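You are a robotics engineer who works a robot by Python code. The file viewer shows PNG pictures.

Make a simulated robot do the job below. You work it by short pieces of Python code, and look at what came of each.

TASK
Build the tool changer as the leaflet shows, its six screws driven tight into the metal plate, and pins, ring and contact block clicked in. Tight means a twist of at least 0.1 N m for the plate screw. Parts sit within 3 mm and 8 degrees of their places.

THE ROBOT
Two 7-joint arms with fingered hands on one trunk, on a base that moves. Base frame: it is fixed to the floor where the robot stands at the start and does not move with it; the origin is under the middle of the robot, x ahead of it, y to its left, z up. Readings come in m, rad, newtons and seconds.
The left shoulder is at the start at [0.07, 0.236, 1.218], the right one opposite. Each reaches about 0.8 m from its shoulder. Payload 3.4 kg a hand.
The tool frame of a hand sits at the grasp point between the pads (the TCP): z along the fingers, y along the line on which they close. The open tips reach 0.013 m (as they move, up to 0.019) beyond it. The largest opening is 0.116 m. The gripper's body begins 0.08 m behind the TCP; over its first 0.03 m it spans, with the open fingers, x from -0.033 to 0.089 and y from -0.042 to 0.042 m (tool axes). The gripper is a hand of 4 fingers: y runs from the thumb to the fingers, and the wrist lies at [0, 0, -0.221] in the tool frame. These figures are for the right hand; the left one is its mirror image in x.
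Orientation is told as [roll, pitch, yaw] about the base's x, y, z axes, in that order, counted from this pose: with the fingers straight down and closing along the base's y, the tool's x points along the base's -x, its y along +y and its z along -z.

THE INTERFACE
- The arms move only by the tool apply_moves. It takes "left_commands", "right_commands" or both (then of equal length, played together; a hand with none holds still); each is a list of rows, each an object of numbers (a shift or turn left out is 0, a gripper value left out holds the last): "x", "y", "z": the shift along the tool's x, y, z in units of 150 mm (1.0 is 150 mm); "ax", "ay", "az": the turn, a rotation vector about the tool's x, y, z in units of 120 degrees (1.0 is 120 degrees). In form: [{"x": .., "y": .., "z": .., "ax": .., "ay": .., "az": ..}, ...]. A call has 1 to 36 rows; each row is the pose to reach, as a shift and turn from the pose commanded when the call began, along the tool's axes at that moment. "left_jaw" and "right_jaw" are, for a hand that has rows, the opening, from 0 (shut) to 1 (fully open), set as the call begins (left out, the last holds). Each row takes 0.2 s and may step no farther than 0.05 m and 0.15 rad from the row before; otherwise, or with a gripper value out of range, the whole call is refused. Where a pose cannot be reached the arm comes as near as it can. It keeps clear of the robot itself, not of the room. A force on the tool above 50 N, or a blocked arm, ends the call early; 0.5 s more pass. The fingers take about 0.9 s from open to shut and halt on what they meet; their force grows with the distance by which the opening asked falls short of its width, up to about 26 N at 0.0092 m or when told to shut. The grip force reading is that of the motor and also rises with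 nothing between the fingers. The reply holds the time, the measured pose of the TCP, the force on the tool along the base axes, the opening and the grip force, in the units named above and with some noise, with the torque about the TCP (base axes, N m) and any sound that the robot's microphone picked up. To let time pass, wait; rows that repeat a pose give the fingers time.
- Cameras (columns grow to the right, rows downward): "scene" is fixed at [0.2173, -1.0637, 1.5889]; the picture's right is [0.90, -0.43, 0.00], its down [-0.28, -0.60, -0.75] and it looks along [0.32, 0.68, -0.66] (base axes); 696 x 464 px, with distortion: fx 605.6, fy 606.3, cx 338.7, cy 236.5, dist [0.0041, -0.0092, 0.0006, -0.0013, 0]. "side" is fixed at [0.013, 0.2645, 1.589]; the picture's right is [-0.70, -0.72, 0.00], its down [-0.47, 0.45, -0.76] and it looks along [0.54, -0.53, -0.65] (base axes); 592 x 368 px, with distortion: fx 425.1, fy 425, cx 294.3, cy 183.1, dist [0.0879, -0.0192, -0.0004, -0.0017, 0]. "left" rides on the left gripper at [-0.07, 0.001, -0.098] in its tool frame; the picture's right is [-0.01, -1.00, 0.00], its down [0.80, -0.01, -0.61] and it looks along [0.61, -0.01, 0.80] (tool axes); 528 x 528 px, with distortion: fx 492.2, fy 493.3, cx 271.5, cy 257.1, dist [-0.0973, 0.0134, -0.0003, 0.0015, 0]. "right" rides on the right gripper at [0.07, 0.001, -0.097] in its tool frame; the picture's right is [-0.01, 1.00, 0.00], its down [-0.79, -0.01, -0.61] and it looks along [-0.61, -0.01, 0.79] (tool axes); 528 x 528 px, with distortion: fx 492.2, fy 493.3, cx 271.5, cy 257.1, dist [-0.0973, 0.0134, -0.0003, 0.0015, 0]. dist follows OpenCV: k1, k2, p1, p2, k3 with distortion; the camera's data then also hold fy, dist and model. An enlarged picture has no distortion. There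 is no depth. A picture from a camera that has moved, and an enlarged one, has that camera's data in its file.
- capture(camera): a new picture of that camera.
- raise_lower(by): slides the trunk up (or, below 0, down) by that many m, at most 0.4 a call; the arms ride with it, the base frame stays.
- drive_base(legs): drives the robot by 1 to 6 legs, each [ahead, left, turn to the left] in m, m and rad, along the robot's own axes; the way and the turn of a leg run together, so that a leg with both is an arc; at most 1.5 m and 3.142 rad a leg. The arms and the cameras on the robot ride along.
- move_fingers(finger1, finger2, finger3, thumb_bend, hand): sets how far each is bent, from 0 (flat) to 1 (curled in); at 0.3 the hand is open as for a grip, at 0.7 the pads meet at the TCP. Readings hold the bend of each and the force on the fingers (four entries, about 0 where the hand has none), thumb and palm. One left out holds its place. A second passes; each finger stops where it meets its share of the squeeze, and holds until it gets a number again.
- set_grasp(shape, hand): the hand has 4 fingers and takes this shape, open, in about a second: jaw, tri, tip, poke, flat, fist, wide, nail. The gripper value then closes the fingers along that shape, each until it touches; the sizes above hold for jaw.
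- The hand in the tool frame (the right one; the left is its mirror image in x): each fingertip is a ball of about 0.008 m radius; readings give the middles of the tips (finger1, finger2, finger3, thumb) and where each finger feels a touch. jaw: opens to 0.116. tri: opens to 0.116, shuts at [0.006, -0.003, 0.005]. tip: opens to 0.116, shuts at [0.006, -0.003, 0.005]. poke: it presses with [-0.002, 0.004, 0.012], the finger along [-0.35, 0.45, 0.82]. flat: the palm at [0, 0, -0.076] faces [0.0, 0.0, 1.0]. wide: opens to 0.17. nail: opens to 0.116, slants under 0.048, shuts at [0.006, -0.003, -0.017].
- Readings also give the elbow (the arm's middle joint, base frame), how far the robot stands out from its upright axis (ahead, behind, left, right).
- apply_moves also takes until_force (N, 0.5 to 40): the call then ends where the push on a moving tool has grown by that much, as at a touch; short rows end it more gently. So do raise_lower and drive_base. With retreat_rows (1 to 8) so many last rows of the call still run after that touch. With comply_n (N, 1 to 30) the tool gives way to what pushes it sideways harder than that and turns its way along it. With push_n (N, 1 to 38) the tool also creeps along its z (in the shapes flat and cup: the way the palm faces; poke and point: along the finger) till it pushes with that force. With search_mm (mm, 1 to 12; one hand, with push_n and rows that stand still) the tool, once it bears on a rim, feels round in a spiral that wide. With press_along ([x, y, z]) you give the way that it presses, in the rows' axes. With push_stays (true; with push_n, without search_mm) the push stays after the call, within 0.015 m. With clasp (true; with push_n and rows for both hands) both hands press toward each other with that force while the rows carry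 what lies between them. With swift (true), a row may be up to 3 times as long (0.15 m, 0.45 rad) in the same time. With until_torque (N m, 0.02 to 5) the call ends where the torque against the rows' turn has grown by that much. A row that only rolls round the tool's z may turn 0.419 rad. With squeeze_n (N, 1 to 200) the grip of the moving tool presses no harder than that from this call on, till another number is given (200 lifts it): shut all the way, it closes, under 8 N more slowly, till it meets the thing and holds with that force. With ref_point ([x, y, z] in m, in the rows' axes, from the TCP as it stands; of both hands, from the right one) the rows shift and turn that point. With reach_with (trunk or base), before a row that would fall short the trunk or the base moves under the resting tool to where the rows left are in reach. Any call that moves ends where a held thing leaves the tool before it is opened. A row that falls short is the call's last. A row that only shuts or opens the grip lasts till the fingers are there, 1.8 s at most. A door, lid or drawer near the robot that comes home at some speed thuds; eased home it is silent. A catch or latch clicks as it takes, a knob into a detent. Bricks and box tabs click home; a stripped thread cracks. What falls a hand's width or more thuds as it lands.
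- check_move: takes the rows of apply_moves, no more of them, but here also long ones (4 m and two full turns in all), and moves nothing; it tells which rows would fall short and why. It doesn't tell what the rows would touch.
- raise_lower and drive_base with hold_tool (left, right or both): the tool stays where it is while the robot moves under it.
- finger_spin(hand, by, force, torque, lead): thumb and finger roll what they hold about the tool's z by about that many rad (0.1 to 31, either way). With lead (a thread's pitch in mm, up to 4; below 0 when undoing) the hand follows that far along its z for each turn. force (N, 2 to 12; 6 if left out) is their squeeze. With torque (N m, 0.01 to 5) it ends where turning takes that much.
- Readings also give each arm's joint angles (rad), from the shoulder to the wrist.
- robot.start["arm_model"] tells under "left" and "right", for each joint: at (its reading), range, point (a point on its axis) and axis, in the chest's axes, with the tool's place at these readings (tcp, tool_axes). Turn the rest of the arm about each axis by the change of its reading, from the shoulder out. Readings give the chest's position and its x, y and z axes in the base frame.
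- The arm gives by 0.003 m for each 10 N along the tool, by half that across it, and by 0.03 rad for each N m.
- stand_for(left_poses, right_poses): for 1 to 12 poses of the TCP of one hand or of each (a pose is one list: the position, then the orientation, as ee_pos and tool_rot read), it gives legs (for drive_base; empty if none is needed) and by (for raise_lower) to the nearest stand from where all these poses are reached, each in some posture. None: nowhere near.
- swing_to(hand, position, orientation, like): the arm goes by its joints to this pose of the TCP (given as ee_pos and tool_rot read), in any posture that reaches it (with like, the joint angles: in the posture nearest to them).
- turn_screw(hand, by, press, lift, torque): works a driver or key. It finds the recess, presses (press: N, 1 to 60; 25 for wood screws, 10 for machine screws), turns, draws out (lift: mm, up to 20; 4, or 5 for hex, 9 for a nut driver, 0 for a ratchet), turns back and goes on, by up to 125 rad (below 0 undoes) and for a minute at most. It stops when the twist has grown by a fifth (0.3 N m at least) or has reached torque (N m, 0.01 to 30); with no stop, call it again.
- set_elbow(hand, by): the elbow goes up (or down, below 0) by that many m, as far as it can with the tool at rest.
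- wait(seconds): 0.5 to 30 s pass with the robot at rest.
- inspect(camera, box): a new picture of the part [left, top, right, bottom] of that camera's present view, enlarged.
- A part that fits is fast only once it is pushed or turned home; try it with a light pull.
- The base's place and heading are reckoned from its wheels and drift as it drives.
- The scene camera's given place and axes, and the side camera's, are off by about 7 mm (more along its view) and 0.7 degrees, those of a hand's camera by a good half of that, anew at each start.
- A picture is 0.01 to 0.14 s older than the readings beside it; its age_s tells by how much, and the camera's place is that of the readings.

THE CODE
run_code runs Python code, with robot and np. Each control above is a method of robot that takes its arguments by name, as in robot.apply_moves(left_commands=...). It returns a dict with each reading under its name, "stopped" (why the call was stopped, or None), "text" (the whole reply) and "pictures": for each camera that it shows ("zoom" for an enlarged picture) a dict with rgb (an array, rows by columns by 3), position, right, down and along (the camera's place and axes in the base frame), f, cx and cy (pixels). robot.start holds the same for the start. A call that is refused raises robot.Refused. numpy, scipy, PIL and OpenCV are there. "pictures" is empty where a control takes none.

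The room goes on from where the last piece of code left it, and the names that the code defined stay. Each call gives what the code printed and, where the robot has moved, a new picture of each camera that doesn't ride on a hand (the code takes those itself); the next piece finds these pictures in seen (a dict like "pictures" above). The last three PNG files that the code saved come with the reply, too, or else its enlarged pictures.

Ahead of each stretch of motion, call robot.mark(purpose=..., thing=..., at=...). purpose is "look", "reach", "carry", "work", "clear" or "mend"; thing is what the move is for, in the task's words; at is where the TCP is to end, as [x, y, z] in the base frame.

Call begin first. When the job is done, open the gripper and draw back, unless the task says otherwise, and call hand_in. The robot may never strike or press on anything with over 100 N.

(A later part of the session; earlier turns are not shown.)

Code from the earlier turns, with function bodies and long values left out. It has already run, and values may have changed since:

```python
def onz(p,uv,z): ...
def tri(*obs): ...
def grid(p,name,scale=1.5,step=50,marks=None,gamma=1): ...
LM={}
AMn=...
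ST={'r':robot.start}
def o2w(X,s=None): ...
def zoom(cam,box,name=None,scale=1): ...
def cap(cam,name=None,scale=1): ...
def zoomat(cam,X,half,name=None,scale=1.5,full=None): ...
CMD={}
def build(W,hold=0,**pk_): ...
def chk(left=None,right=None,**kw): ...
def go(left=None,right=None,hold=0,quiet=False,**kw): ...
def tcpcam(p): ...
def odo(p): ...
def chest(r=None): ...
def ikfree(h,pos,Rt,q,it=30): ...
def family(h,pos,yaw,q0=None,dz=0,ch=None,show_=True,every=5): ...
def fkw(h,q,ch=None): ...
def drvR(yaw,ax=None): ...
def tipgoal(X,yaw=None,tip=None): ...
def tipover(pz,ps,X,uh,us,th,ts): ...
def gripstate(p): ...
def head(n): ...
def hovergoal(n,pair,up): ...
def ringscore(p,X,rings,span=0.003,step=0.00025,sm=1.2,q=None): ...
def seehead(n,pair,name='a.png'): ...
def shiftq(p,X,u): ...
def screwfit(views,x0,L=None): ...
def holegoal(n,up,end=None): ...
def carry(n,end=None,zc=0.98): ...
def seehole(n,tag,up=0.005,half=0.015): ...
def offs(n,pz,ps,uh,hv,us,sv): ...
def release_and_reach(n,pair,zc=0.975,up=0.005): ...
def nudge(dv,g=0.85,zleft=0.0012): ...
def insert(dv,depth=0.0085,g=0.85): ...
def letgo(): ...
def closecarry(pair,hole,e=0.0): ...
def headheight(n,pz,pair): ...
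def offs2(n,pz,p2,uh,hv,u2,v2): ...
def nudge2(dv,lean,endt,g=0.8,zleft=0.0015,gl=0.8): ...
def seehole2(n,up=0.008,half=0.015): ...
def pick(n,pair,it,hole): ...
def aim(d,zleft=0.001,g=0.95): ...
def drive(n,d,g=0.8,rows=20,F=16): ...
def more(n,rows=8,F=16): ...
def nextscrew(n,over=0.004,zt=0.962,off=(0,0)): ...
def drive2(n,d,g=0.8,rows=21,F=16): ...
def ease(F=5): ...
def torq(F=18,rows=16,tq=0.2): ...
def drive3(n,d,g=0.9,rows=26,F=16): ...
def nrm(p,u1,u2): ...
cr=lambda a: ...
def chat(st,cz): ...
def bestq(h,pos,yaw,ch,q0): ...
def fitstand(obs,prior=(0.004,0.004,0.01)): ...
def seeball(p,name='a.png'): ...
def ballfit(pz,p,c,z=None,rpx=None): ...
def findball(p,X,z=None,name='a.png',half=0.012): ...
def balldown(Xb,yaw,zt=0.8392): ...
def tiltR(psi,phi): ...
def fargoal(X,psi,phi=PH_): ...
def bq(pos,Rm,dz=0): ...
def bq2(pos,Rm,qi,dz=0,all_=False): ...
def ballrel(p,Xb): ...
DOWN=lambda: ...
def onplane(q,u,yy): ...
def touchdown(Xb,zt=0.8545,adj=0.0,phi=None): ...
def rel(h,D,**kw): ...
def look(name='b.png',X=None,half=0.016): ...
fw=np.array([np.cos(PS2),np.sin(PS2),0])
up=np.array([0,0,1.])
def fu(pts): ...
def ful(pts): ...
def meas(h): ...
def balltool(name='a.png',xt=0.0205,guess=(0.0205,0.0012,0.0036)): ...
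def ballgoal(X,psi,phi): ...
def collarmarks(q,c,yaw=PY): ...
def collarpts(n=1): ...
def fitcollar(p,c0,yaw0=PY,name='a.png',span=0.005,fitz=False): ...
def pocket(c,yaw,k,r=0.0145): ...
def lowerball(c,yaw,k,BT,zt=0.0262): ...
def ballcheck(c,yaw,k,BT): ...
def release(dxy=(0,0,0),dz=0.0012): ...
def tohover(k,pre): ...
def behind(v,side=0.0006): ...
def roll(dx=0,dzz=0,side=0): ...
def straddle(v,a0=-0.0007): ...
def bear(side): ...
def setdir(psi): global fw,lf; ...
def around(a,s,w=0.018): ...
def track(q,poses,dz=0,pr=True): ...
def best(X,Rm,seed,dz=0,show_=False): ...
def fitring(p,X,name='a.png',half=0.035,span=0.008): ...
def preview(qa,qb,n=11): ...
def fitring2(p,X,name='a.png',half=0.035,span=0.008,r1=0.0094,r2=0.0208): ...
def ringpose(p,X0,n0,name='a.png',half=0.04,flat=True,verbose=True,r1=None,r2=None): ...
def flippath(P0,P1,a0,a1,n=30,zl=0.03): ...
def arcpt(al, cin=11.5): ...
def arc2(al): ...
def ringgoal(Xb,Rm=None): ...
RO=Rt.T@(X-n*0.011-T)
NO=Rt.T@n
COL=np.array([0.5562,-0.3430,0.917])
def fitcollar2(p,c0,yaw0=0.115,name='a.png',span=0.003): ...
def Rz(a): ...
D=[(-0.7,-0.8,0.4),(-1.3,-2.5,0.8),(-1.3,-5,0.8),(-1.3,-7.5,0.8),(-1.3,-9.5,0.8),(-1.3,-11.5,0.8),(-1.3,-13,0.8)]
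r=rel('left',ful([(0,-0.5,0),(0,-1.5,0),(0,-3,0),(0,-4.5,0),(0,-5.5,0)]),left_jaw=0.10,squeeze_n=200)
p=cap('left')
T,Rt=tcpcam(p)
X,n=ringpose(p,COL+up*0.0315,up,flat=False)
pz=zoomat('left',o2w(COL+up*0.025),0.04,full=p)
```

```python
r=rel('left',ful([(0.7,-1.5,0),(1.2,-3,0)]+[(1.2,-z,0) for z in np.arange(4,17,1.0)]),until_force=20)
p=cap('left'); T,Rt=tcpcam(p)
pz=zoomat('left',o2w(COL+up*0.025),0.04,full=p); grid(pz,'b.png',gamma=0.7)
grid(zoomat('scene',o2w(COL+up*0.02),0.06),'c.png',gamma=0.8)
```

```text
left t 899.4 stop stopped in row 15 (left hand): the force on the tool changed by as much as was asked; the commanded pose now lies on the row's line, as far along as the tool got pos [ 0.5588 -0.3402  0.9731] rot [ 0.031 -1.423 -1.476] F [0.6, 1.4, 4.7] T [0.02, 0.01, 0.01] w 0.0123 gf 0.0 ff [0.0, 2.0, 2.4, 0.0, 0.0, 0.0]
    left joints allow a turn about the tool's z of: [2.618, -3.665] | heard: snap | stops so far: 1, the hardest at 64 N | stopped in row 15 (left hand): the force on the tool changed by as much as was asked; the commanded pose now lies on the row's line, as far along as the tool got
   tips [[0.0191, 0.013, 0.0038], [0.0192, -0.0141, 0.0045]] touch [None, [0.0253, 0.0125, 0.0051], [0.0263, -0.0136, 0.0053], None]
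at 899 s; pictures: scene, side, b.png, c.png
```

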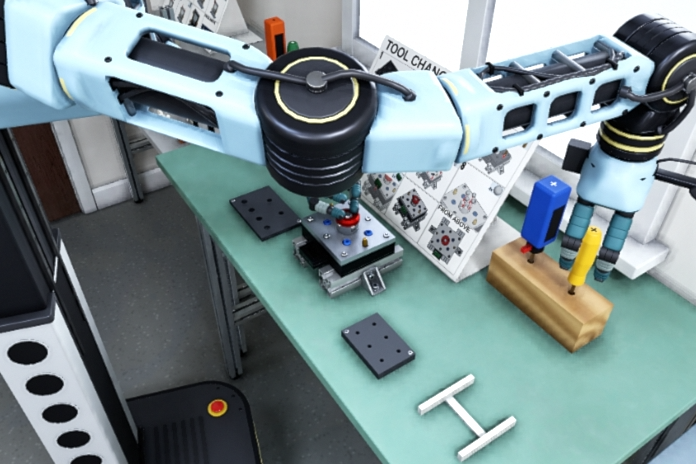

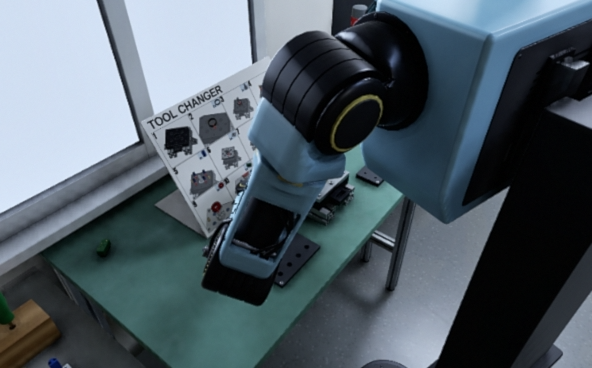

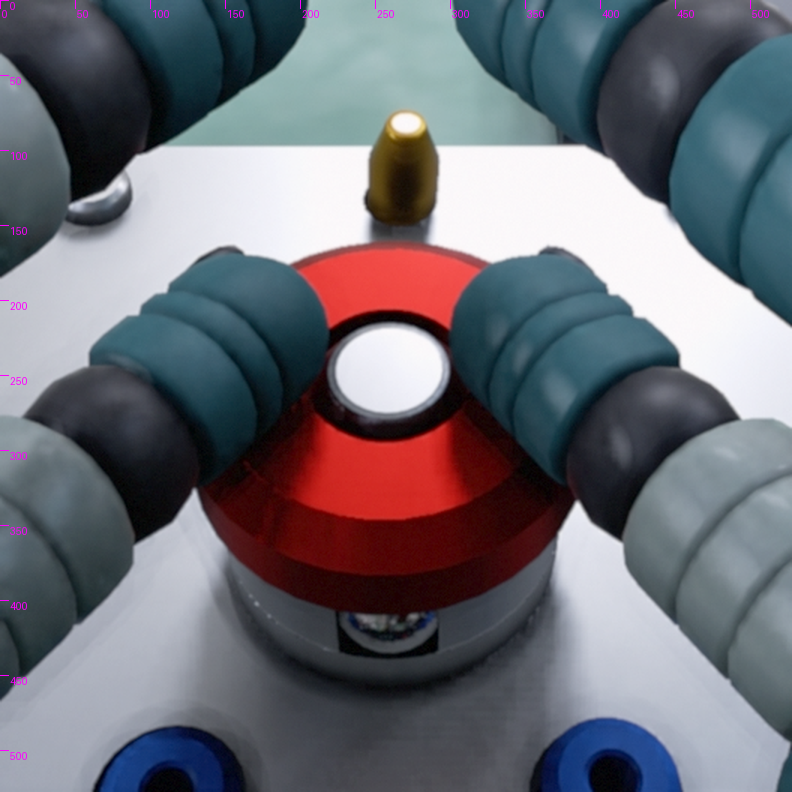

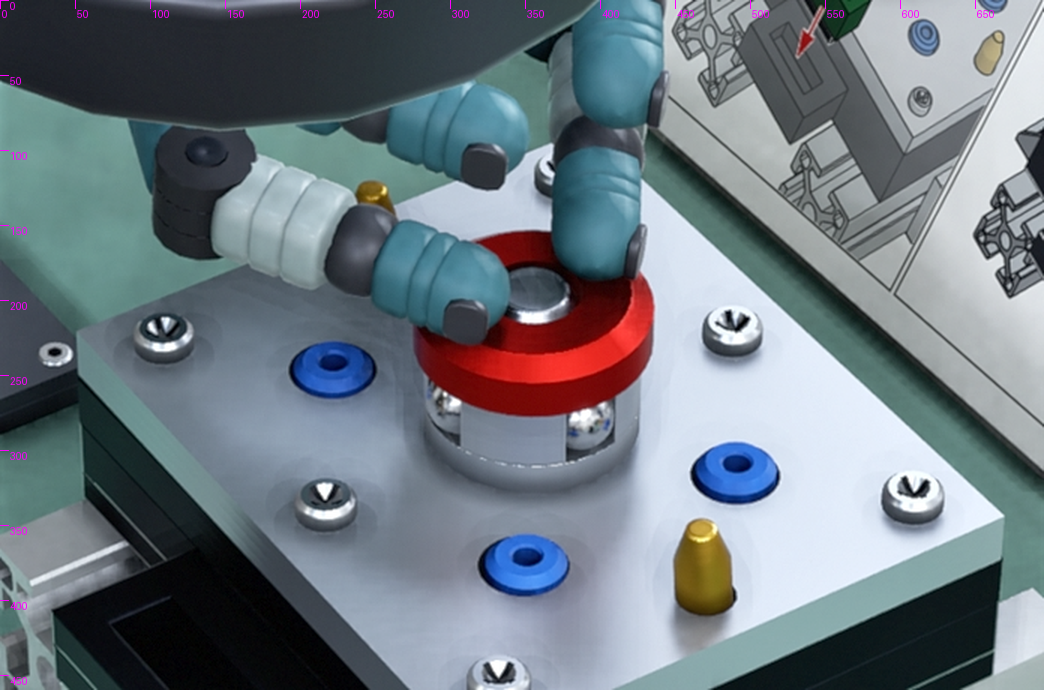

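```python
robot.mark(purpose='work',thing='red ring',at=list(np.array(ST['r']['left_ee_pos'])-[0,0,0.013]))
r=rel('left',ful([(0,2.5,0),(-0.5,4,0),(-1,4,0)]))
r=rel('left',ful([(0,0,0),(0,0,0),(0,-1,0),(0,-5,0),(0,-11,0),(0,-15.5,0),(0,-17,0)]),left_jaw=0.47)
p=cap('left'); T,Rt=tcpcam(p)
X,n=ringpose(p,COL+up*0.029,up,flat=False); print('top vs collar',(X-COL)*1e3)
grid(zoomat('scene',o2w(COL+up*0.02),0.06),'c.png',gamma=0.8)
```

```text
left t 900.2 stop None pos [ 0.5567 -0.3397  0.975 ] rot [-0.023 -1.416 -1.422] F [-0.7, -0.1, 0.2] T [0.03, 0.01, -0.01] w 0.0118 gf 0.0 ff [0.0, 0.0, 0.0, 0.0, 0.0, 0.0]
    left joints allow a turn about the tool's z of: [2.793, -3.665] | stops so far: 1, the hardest at 64 N
   tips [[0.0185, 0.014, 0.0051], [0.0192, -0.0141, 0.0045]] touch None
left t 902.4 stop None pos [ 0.5561 -0.3399  0.9599] rot [-0.021 -1.418 -1.426] F [0.2, 0.6, 0.6] T [0.0, -0.02, 0.04] w 0.054 gf 0.1 ff [0.0, 0.1, 0.1, 0.0, 0.0, 0.0]
    left joints allow a turn about the tool's z of: [2.618, -3.665] | stops so far: 1, the hardest at 64 N
   tips [[0.0193, 0.0357, 0.0049], [0.0188, -0.0343, 0.0048]] touch None
ring face [ 0.5564 -0.3422  0.9473] n [0.007 0.002 1.   ] score 16.87 | tool: off from pair mm [-8.2  1.  -1.2] n [-0.988  0.005 -0.153] ang -81.2
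top vs collar [ 0.2307  0.8043 30.3187]
at 902 s; pictures: scene, side, a.png, c.png
```

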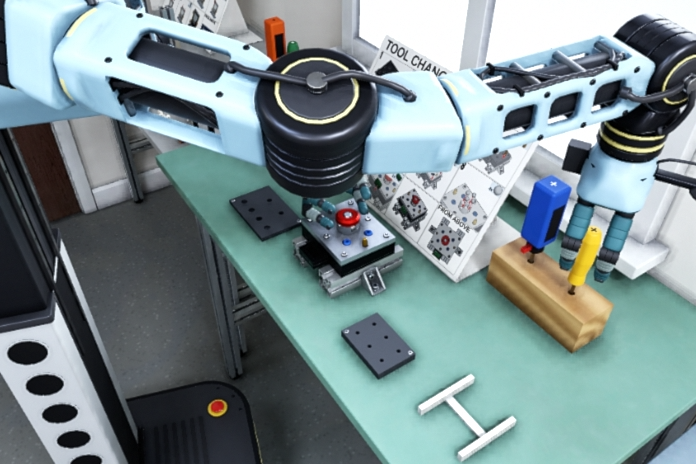

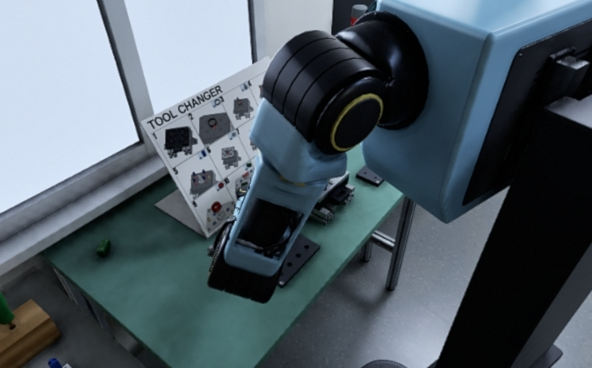

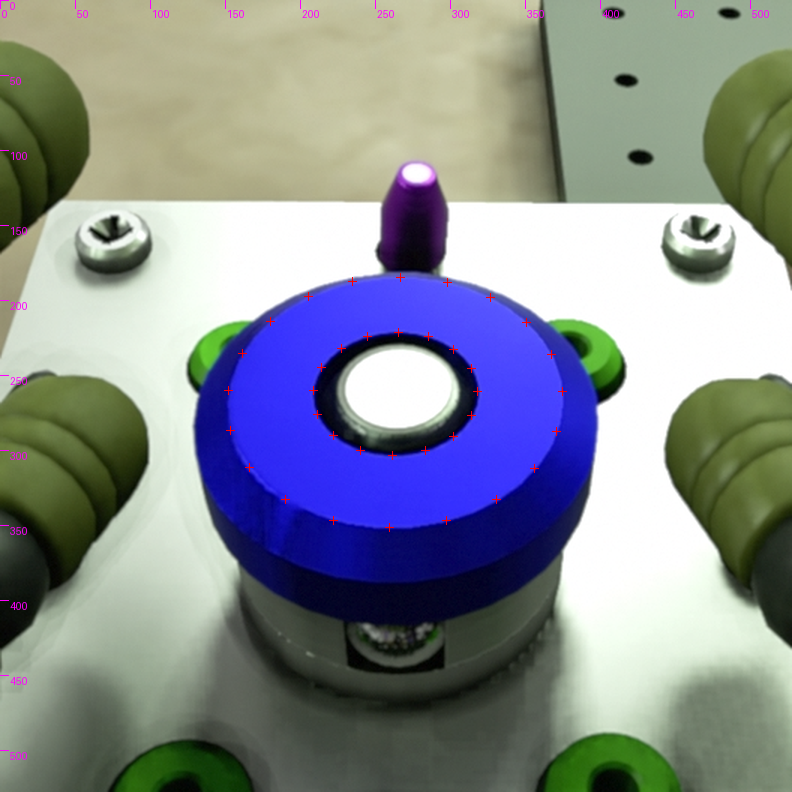

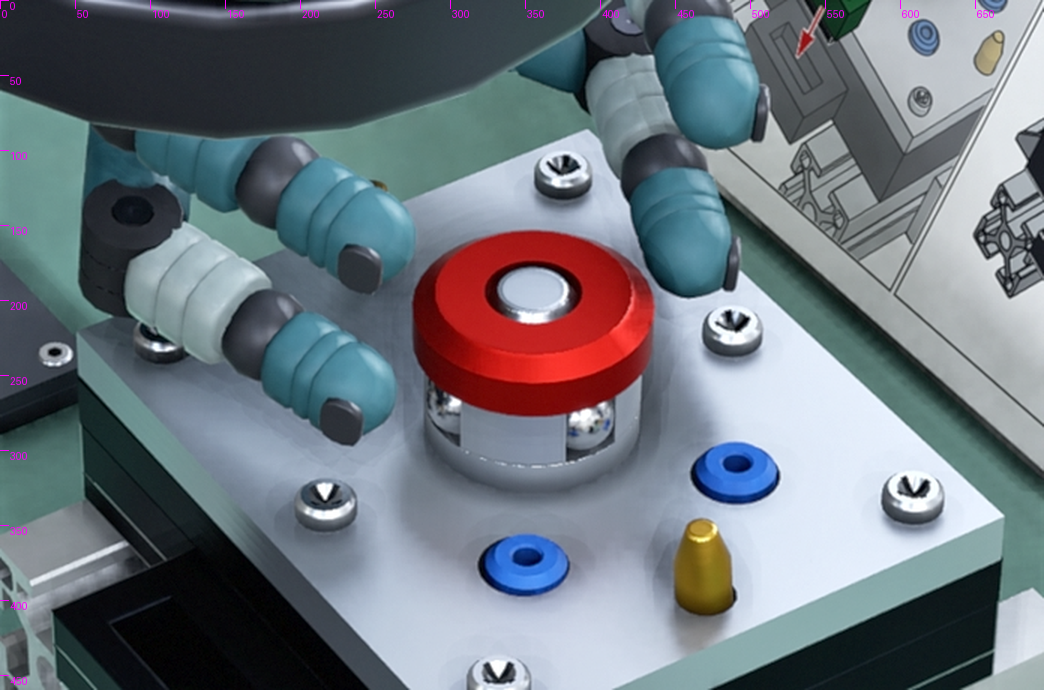

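```python
r=rel('left',ful([(-0.7,0,-0.5)]*4),left_jaw=0.27,squeeze_n=12)
r=rel('left',ful([(0,1,0),(0,2,0),(0,3,0),(0,3.5,0),(0,3.5,0),(0,3.5,0)]))
print(r.get('left_mean force'))
grid(zoomat('scene',o2w(COL+up*0.02),0.06),'c.png',gamma=0.8)
p=cap('left'); X,n=ringpose(p,COL+up*0.030,up,flat=False); print('top vs collar',(X-COL)*1e3)
```

```text
left t 904.5 stop None pos [ 0.5561 -0.3374  0.9593] rot [-0.023 -1.417 -1.427] F [1.6, 1.2, 0.3] T [-0.01, -0.04, 0.02] w 0.0311 gf 0.1 ff [0.1, 4.1, 3.0, 0.1, 0.0, 0.0]
    left joints allow a turn about the tool's z of: [2.618, -3.665] | stops so far: 1, the hardest at 64 N
   tips [[0.0192, 0.0272, 0.0056], [0.019, -0.0256, 0.0053]] touch [None, [0.0197, 0.0208, 0.0067], [0.0194, -0.0205, 0.0056], None]
left t 906.3 stop None pos [ 0.5564 -0.3389  0.9613] rot [-0.024 -1.416 -1.423] F [1.6, 0.3, -6.7] T [0.02, -0.01, 0.01] w 0.0316 gf 0.0 ff [0.0, 8.7, 7.2, 0.0, 0.0, 0.0]
    left joints allow a turn about the tool's z of: [2.618, -3.665] | stops so far: 1, the hardest at 64 N
   tips [[0.0197, 0.0259, 0.0041], [0.0188, -0.0262, 0.005]] touch [None, [0.0186, 0.02, 0.0055], [0.019, -0.0197, 0.0048], None]
[1.27, 0.44, -6.24]
ring face [ 0.5571 -0.3435  0.9466] n [ 0.004 -0.     1.   ] score 17.01 | tool: off from pair mm [-6.2  0.  -0.4] n [-0.988  0.    -0.153] ang -81.2
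top vs collar [ 0.8605 -0.5364 29.645 ]
at 906 s; pictures: scene, side, c.png, a.png
```

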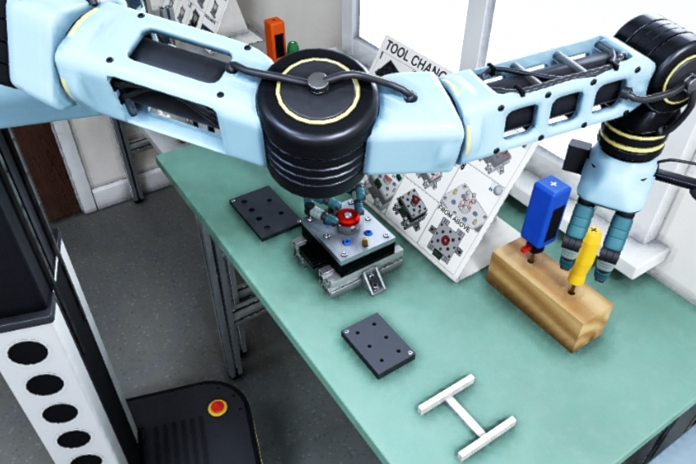

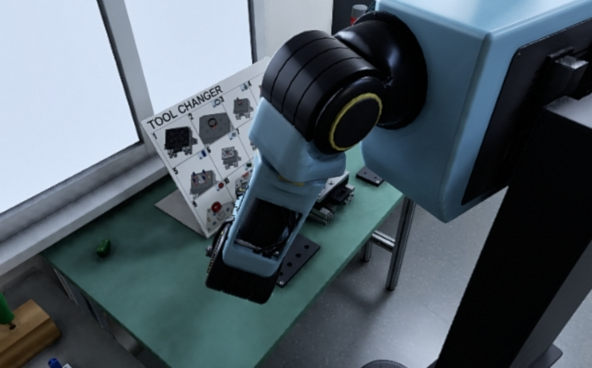

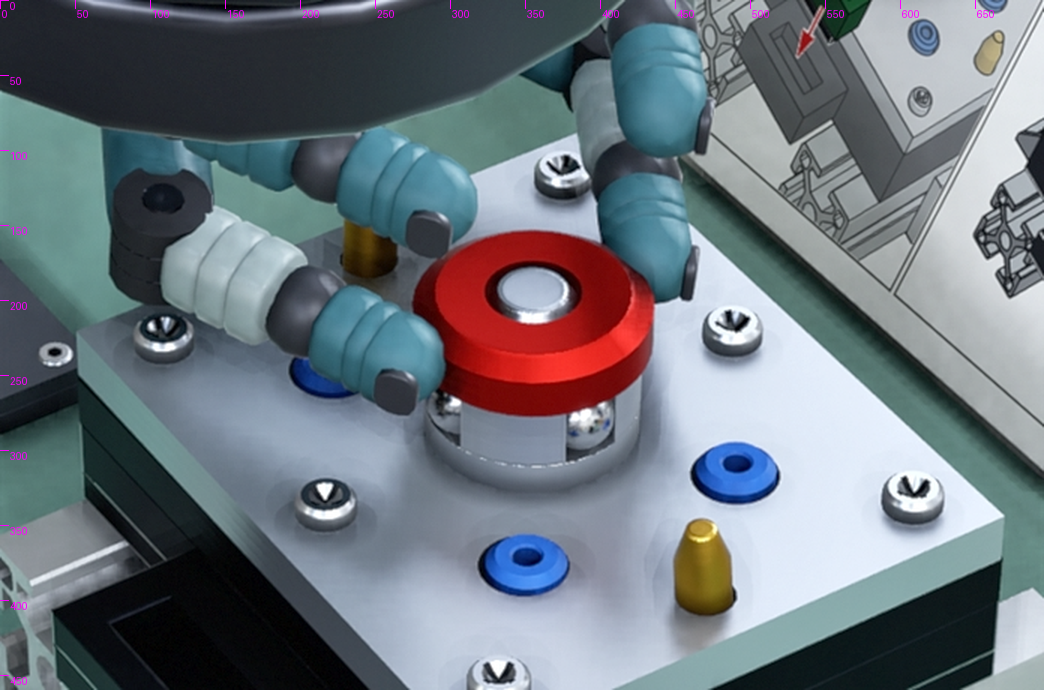

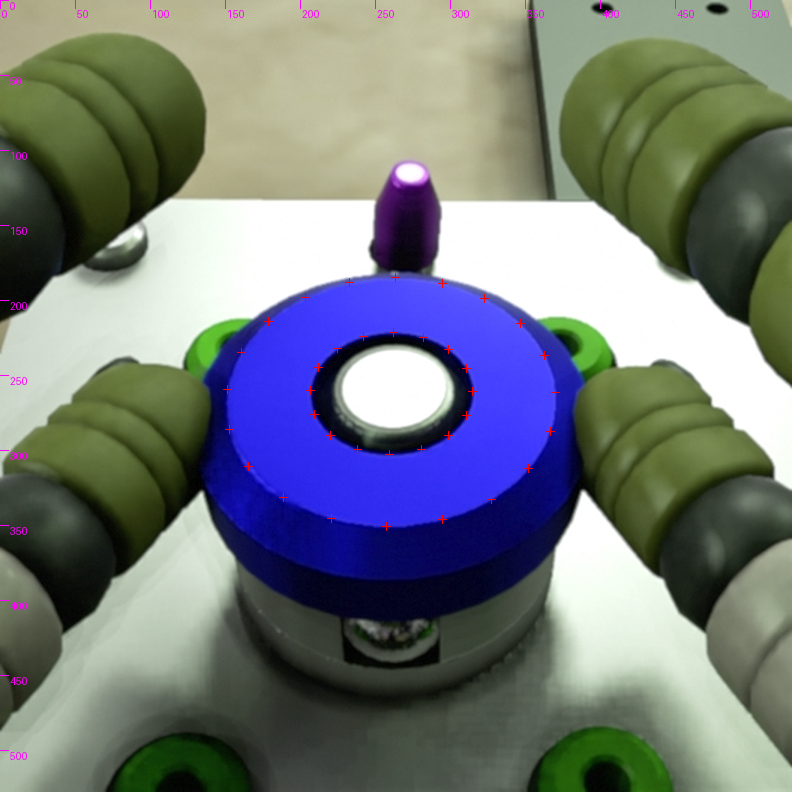

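```python
print({k:np.round(v,4) for k,v in LM.items() if k[0] in 'gk'})
ps=cap('side'); pb=zoomat('side',o2w(np.array([0.775,0.122,0.855])),0.04,full=ps); grid(pb,'a.png',gamma=0.6)
pz=zoom('scene',[350,170,490,265],None); grid(pz,'b.png',gamma=0.9)
pr=cap('right'); grid(zoomat('right',o2w(np.array([0.49,-0.353,0.89])),0.05,full=pr),'c.png',gamma=0.6)
import os; print([f_ for f_ in os.listdir('.') if f_.endswith('png')])
```

```text
{'g1': array([0.7701, 0.1344, 0.8646]), 'g2': array([0.7649, 0.1296, 0.8648]), 'g3': array([0.7867, 0.1172, 0.8648]), 'g4': array([0.7817, 0.1123, 0.8647]), 'k1': array([ 0.4847, -0.3409,  0.8975]), 'k2': array([ 0.4977, -0.3391,  0.8973]), 'k3': array([ 0.5017, -0.3696,  0.8971]), 'k4': array([ 0.4887, -0.3721,  0.8979])}
['leaf.png', 'a.png', 'c.png', 'b.png']
at 906 s; pictures: a.png, b.png, c.png
```

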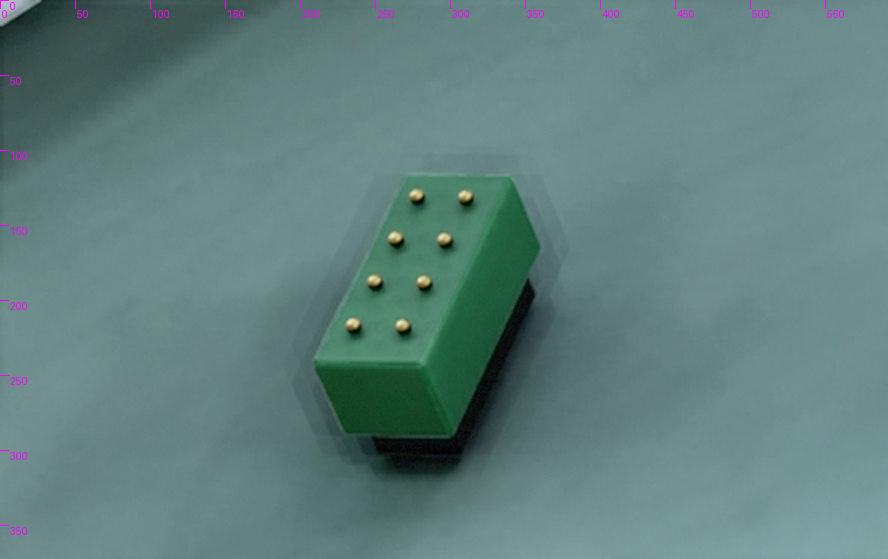

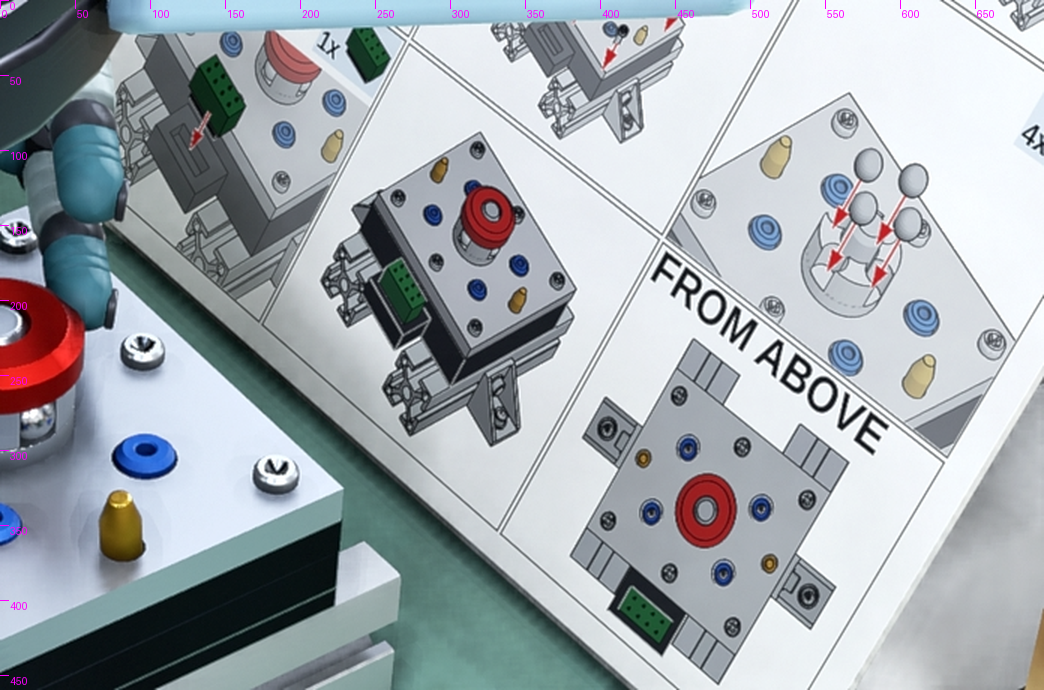

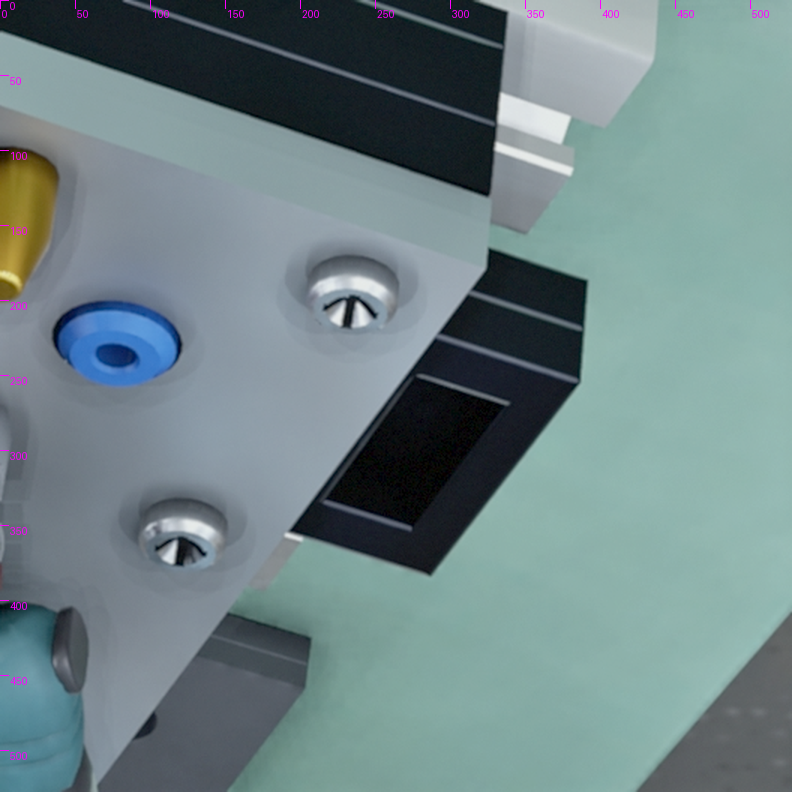

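```python
qb=odo(pb)
G=np.array([onz(qb,uv,0.8635) for uv in [(270,117),(341,118),(282,242),(210,241)]]); print(np.round(G,4),np.linalg.norm(np.diff(np.r_[G,G[:1]],axis=0),axis=1), G.mean(0), np.arctan2(*(G[3]+G[2]-G[0]-G[1])[[1,0]]))
for z in (0.845,0.847,0.849,0.851): print(z,np.round(onz(qb,(302,291),z)-G[2],4))
print('plug',[np.round(onz(qb,uv,0.8395),4) for uv in [(252,302),(307,303),(356,196)]])
grid(ps,'a.png',gamma=0.7,scale=2); psn=cap('scene'); grid(psn,'b.png',scale=1.7)
```

```text
[[0.7883 0.1184 0.8635]
 [0.7774 0.1077 0.8635]
 [0.7533 0.1326 0.8635]
 [0.7641 0.1432 0.8635]] [0.0153 0.0346 0.0151 0.0346] [0.7708 0.1255 0.8635] 2.3423211953668592
0.845 [ 0.0031 -0.0003 -0.0185]
0.847 [ 0.0011  0.     -0.0165]
0.849 [-0.0009  0.0004 -0.0145]
0.851 [-0.0029  0.0008 -0.0125]
plug [array([0.7665, 0.1402, 0.8395]), array([0.7581, 0.132 , 0.8395]), array([0.779 , 0.1105, 0.8395])]
at 906 s; pictures: a.png, b.png
```

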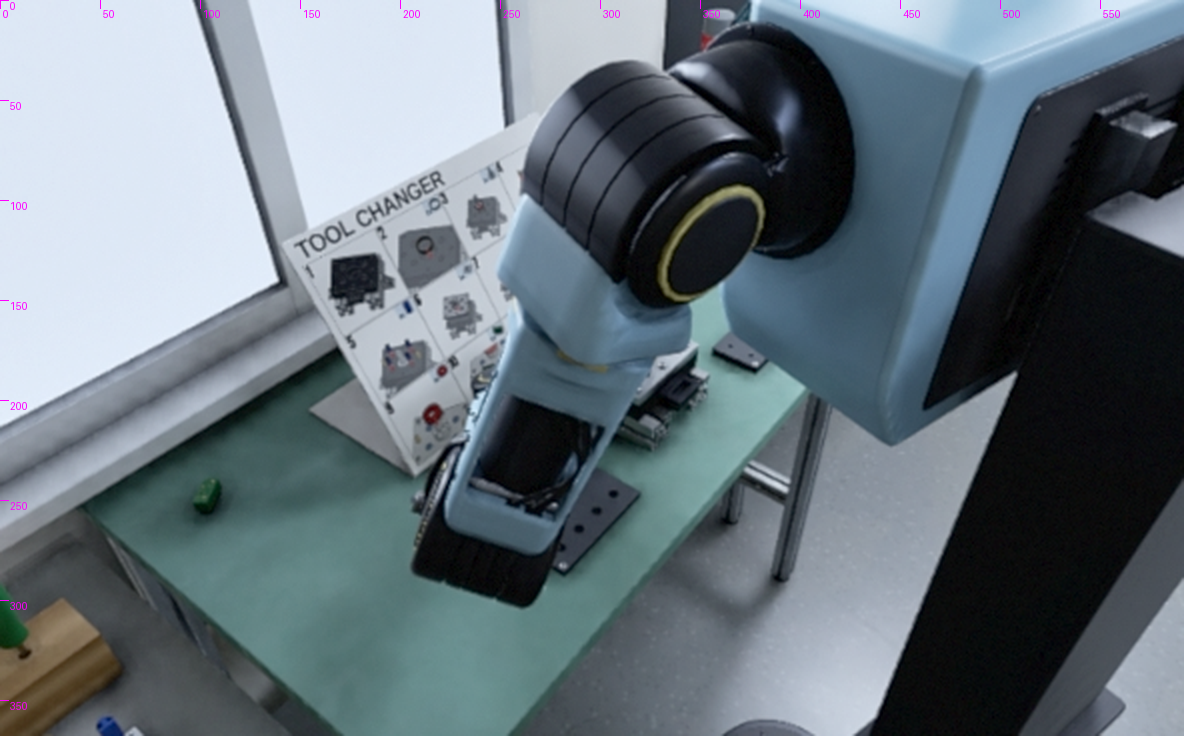

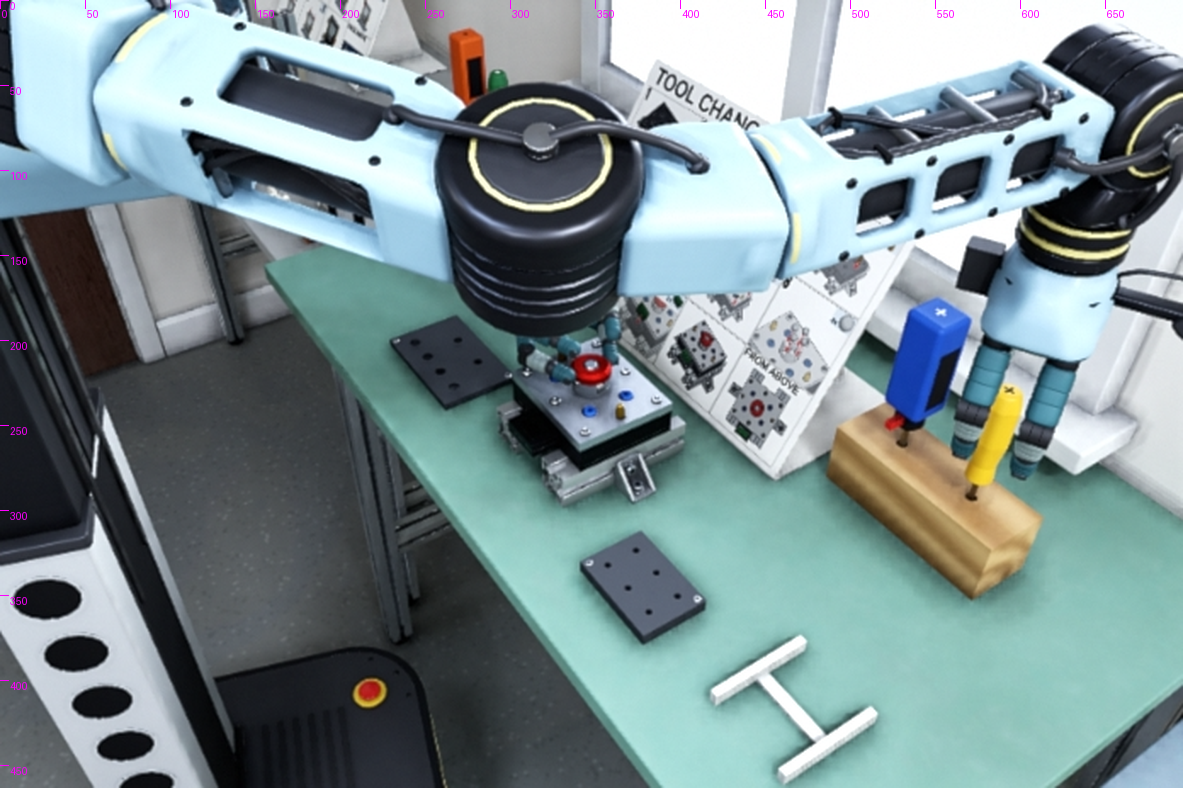

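```python
LTL,e_=tri((odo(ps),(141.5,121)),(odo(psn),(387,35.5))); LBL=onz(odo(ps),(207.5,237.5),0.8395); print(LTL,e_,LBL)
BLK=np.array([0.771,0.1255,0.8575]); SOK=np.array([0.491,-0.354,0.9075])
q0=np.array(ST['r']['left_joint angles']); print(q0,AMn['left']['rg'].T)
def segd(P,A,B):
    t=np.clip((P-A)@(B-A)/((B-A)@(B-A)),0,1); return np.linalg.norm(P-(A+t*(B-A)))
def fam(X,psi,phi,seed,dz=0):
    Tg,Rm=fargoal(X,psi,np.radians(phi)); out=family('left',Tg,Rm,q0=np.array(seed),dz=dz,show_=False)
    ok=[o for o in out if o[2]>0.12]
    print('psi',psi,'phi',phi,'dz',dz,'n',len(ok))
    for o in ok[::max(1,len(ok)//4)]: print('     ',np.round(o[0],2),np.round(o[1],2),round(o[2],2),o[3])
for dz in (0,-0.1):
  for psi,phi,seed in [(0.771,40,[0,0.3,-1,1,1,1,0]),(0.771,40,[0,0.3,-1,1,1,-1,2]),(-2.37,0,[0.9,0.1,-1.6,1.35,0.95,-1.35,0.2]),(-2.37,-10,[0.9,0.1,-1.6,1.35,0.95,-1.35,0.2])]:
    fam(BLK,psi,phi,seed,dz)
```

```text
[ 0.7902 -0.041   1.1048] [0.9, 0.9] [ 0.6466 -0.062   0.8395]
[ 0.145  0.349 -0.74   1.3    2.166 -0.703 -0.401] [[-1.1519 -0.4014 -2.5656  0.0349 -2.8623 -2.0071 -3.002 ]
 [ 2.9671  2.5656  2.5656  2.5133  2.8623  2.0071  3.002 ]]
psi 0.771 phi 40 dz 0 n 65
      [ 0.41  0.23 -0.03  0.87  2.73  0.87 -0.45] [0.39 0.03 1.16] 0.13 5
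      [ 0.58 -0.15  0.88  0.87  2.12  0.61 -0.89] [ 0.41 -0.05  1.17] 0.25 2
      [ 0.97 -0.25  1.79  0.87  1.44  0.26 -1.06] [ 0.46 -0.08  1.23] 0.15 2
      [ 1.15 -0.16  2.23  0.87  0.46  0.11 -0.49] [ 0.49 -0.07  1.26] 0.24 2
      [ 1.22 -0.1   2.44  0.87 -0.53  0.11  0.3 ] [ 0.5  -0.05  1.27] 0.13 3
psi 0.771 phi 40 dz 0 n 56
      [ 0.45  0.4  -0.39  0.87 -0.17 -0.91  2.88] [0.4  0.07 1.17] 0.12 7
      [ 0.45  0.03  0.4   0.87 -0.7  -0.77  2.47] [ 0.4  -0.01  1.15] 0.43 2
      [ 0.71 -0.23  1.21  0.87 -1.23 -0.49  2.15] [ 0.43 -0.07  1.19] 0.17 2
      [ 1.04 -0.23  1.95  0.87 -1.91 -0.2   2.15] [ 0.47 -0.08  1.24] 0.17 2
no ik 0.028227216707539644
psi -2.37 phi 0 dz 0 n 0
psi -2.37 phi -10 dz 0 n 86
      [ 1.15  0.45 -2.42  0.42  2.28 -0.72 -0.71] [0.49 0.06 1.26] 0.14 3
      [ 0.89  0.51 -1.22  0.42  1.17 -0.92 -0.67] [0.47 0.07 1.24] 0.39 4
      [ 0.74  0.3   0.02  0.42  0.1  -1.06 -0.89] [0.46 0.04 1.21] 0.39 4
      [ 0.89  0.09  1.22  0.42 -1.   -0.96 -1.14] [0.48 0.01 1.23] 0.39 4
      [ 1.14  0.14  2.36  0.42 -2.18 -0.73 -1.13] [0.49 0.01 1.26] 0.2 3
psi 0.771 phi 40 dz -0.1 n 16
      [ 0.33  0.14  0.18  1.32  2.73  1.16 -0.76] [0.37 0.02 1.04] 0.13 5
      [ 0.37 -0.01  0.36  1.32  2.59  1.09 -0.9 ] [ 0.38 -0.02  1.04] 0.27 5
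      [ 0.44 -0.15  0.55  1.32  2.46  1.01 -1.04] [ 0.38 -0.05  1.05] 0.25 2
      [ 0.53 -0.27  0.75  1.32  2.34  0.92 -1.16] [ 0.4  -0.08  1.07] 0.13 2
psi 0.771 phi 40 dz -0.1 n 30
      [ 0.41  0.64 -0.47  1.32  0.06 -1.24  2.86] [0.39 0.13 1.09] 0.14 7
      [ 0.32  0.39 -0.12  1.32 -0.18 -1.22  2.61] [0.38 0.08 1.06] 0.39 7
      [ 0.33  0.12  0.2   1.32 -0.43 -1.15  2.36] [0.37 0.01 1.04] 0.52 2
      [ 0.43 -0.14  0.53  1.32 -0.67 -1.02  2.12] [ 0.38 -0.05  1.05] 0.27 2
      [ 1.56 -0.25  2.43  1.32 -1.36 -0.04  1.07] [ 0.51 -0.1   1.26] 0.14 3
psi -2.37 phi 0 dz -0.1 n 89
      [ 1.47  0.09  2.36  0.76 -2.12 -0.98 -1.36] [ 0.52 -0.01  1.24] 0.21 3
      [ 1.02 -0.01  1.22  0.76 -0.96 -1.39 -1.35] [ 0.49 -0.02  1.15] 0.39 2
      [ 0.74  0.36  0.08  0.76  0.21 -1.55 -0.95] [0.46 0.06 1.12] 0.46 6
      [ 1.    0.74 -1.16  0.76  1.27 -1.28 -0.66] [0.47 0.13 1.18] 0.73 6
      [ 1.49  0.65 -2.44  0.76  2.29 -0.94 -0.74] [0.5  0.11 1.25] 0.13 3
psi -2.37 phi -10 dz -0.1 n 87
      [ 1.56  0.74 -2.41  1.04  1.86 -0.78 -0.37] [0.49 0.13 1.26] 0.15 3
      [ 0.92  0.84 -1.16  1.04  1.08 -1.2  -0.42] [0.45 0.15 1.17] 0.81 6
      [ 0.55  0.38 -0.    1.04  0.2  -1.5  -0.82] [0.43 0.07 1.09] 0.51 6
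      [ 0.85 -0.15  1.03  1.04 -0.81 -1.33 -1.35] [ 0.46 -0.06  1.12] 0.25 2
      [ 1.44 -0.14  2.13  1.04 -1.77 -0.83 -1.51] [ 0.52 -0.06  1.24] 0.26 2
at 906 s; pictures: none, as the robot has not moved
```

```python
PHB=np.radians(-10); PSB=-2.37
p=cap('left'); T,Rt=tcpcam(p); CMD['left']=(T,Rt)
Tb,Rb=fargoal(BLK+[0,0,0.045],PSB,PHB)
W=[(T+up*0.012,Rt),(T+up*0.05-fw*0.05,tiltR(-1.45,np.radians(76))),(np.array([0.555,-0.13,1.02]),tiltR(-1.6,np.radians(50))),(np.array([0.60,0.03,1.0]),tiltR(-1.95,np.radians(15))),(np.array([0.70,0.10,0.955]),tiltR(-2.3,np.radians(-8))),(Tb,Rb)]
kw=dict(v=0.04,w=0.11,rad=0.05)
r=chk(left=W,**kw)
def clear(W,q,**kw):
    PS=build({'left':W},**kw)['left']; cp,cR=chest()
    for i,(T_,R_) in enumerate(PS):
        q,e=ikfree('left',cR.T@(T_-cp),cR.T@R_,q,100); _,_,J=fkw('left',q)
        pts=np.r_[np.array([[x,y,z] for x in(-0.033,0.033) for y in(-0.05,0.05) for z in(0.013,-0.06,-0.12)]+[[-0.10,0,-0.1],[0.06,0,-0.1]])@R_.T+T_]
        arm=[J[3]+(J[5]-J[3])*t for t in np.linspace(0,1,6)]
        if i%2==0 or i==len(PS)-1: print(i,np.round(T_,3),np.round(q,2),'leaf hand %.3f arm %.3f low %.3f'%(min(segd(P_,LBL,LTL) for P_ in pts),min(segd(P_,LBL,LTL) for P_ in arm),pts[:,2].min()),round(e,4))
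    return q
qB=clear(W,q0,**kw)
fam(SOK,-3.0,-10,[0.9,0.1,-1.6,1.35,0.95,-1.35,0.2])
```

```text
22 rows: every row is in reach
left fingertips at the last pose, as now bent (base frame): [[0.76, 0.085, 0.899], [0.789, 0.109, 0.906], [0.752, 0.147, 0.906], [0.728, 0.118, 0.899]]
0 [ 0.556 -0.337  0.972] [ 0.15  0.38 -0.75  1.36  2.15 -0.68 -0.35] leaf hand 0.184 arm 0.193 low 0.928 0.0
2 [ 0.552 -0.28   1.007] [ 0.12  0.66 -0.77  1.67  2.1  -0.58 -0.12] leaf hand 0.163 arm 0.212 low 0.972 0.0
4 [ 0.553 -0.218  1.014] [ 0.23  0.93 -0.85  1.82  1.99 -0.61  0.13] leaf hand 0.145 arm 0.224 low 0.979 0.0
6 [ 0.556 -0.146  1.018] [ 0.3   1.14 -0.86  1.88  1.93 -0.74  0.24] leaf hand 0.128 arm 0.239 low 0.984 0.0
8 [ 0.566 -0.092  1.015] [ 0.39  1.21 -0.87  1.86  1.83 -0.9   0.26] leaf hand 0.098 arm 0.242 low 0.983 0.0
10 [ 0.579 -0.043  1.009] [ 0.47  1.23 -0.89  1.81  1.71 -1.06  0.24] leaf hand 0.082 arm 0.240 low 0.980 0.0
12 [0.594 0.003 1.003] [ 0.55  1.22 -0.92  1.76  1.56 -1.2   0.19] leaf hand 0.091 arm 0.235 low 0.978 0.0
14 [0.621 0.042 0.991] [ 0.62  1.17 -0.95  1.66  1.4  -1.29  0.09] leaf hand 0.078 arm 0.221 low 0.971 0.0
16 [0.66  0.072 0.973] [ 0.68  1.08 -1.    1.52  1.22 -1.3  -0.06] leaf hand 0.074 arm 0.198 low 0.959 0.0
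18 [0.696 0.094 0.954] [ 0.73  0.99 -1.06  1.39  1.04 -1.25 -0.18] leaf hand 0.084 arm 0.175 low 0.937 0.0
20 [0.747 0.11  0.913] [ 0.81  0.76 -1.08  0.94  1.01 -1.13 -0.45] leaf hand 0.084 arm 0.145 low 0.895 0.0
21 [0.757 0.112 0.904] [ 0.84  0.69 -1.08  0.81  1.02 -1.09 -0.51] leaf hand 0.087 arm 0.141 low 0.886 0.0
psi -3.0 phi -10 dz 0 n 38
      [ 1.41 -0.27 -2.31  1.41  1.31 -0.95  0.61] [ 0.49 -0.14  1.33] 0.14 2
      [ 1.09 -0.07 -1.96  1.41  0.95 -1.26  0.45] [ 0.48 -0.09  1.25] 0.34 2
      [ 0.74  0.   -1.58  1.41  0.58 -1.48  0.22] [ 0.43 -0.06  1.19] 0.41 2
      [ 0.4  -0.06 -1.21  1.41  0.18 -1.6  -0.08] [ 0.36 -0.07  1.14] 0.34 2
      [ 0.1  -0.24 -0.87  1.41 -0.24 -1.59 -0.39] [ 0.28 -0.1   1.13] 0.16 2
at 906 s; pictures: scene, side
```

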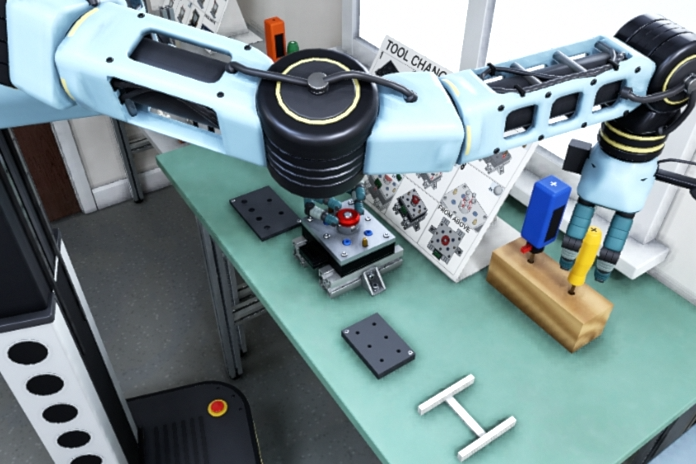

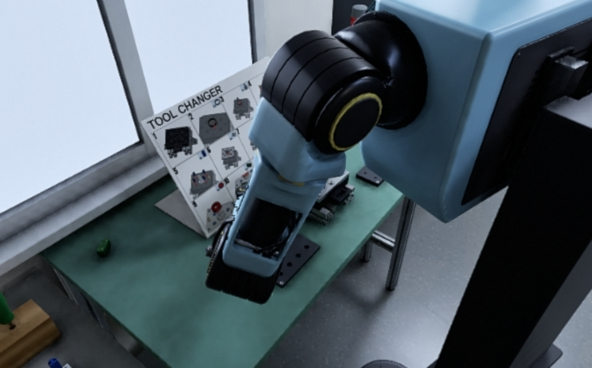

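```python
robot.mark(purpose='clear',thing='red ring',at=list(T+up*0.012))
r=rel('left',ful([(0,-1.5,0),(0,-1.5,0),(0,1,0),(-1,7,0),(-4,14,0)]),left_jaw=0.43,squeeze_n=200)
p=cap('left'); X,n=ringpose(p,COL+up*0.030,up,flat=False,name='c.png'); print('top vs collar',(X-COL)*1e3)
CMD['left']=tcpcam(p)
robot.mark(purpose='reach',thing='green contact block',at=list(Tb))
r=go(left=W[1:],**kw)
setdir(PSB)
p=cap('left'); grid(p,'a.png',gamma=0.7)
pz=zoomat('left',o2w(BLK-[0,0,0.004]),0.032,full=p); grid(pz,'b.png',gamma=0.6)
```

```text
left t 907.8 stop None pos [ 0.5565 -0.3349  0.9768] rot [-0.024 -1.416 -1.425] F [-0.6, 0.6, -0.4] T [0.0, -0.02, -0.02] w 0.0492 gf 0.0 ff [0.0, 0.0, 0.0, 0.0, 0.0, 0.0]
    left joints allow a turn about the tool's z of: [2.793, -3.665] | stops so far: 1, the hardest at 64 N
   tips [[0.0191, 0.032, 0.0044], [0.019, -0.0331, 0.0053]] touch None
ring face [ 0.5576 -0.3411  0.9471] n [0.008 0.002 1.   ] score 16.74 | tool: off from pair mm [8.1 0.8 5.5] n [-0.988  0.003 -0.154] ang -81.2
top vs collar [ 1.4163  1.862  30.1066]
left t 913.7 stop None pos [0.756  0.1117 0.9062] rot [ 0.001  0.177 -2.367] F [0.7, -0.2, -0.7] T [0.02, -0.03, 0.03] w 0.05 gf 0.2 ff [0.0, 0.0, 0.0, 0.0, 0.0, 0.0]
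    left joints allow a turn about the tool's z of: [2.443, -3.665] | stops so far: 1, the hardest at 64 N
    err mm [-1.1 -0.3  1.7] mrad [ 1.  -2.5  2.8] q [0.82, 0.703, -1.058, 0.834, 0.997, -1.101, -0.503] elb [0.4497, 0.1218, 1.2465] chest z 1.3914
at 914 s; pictures: scene, side, c.png, a.png, b.png
```

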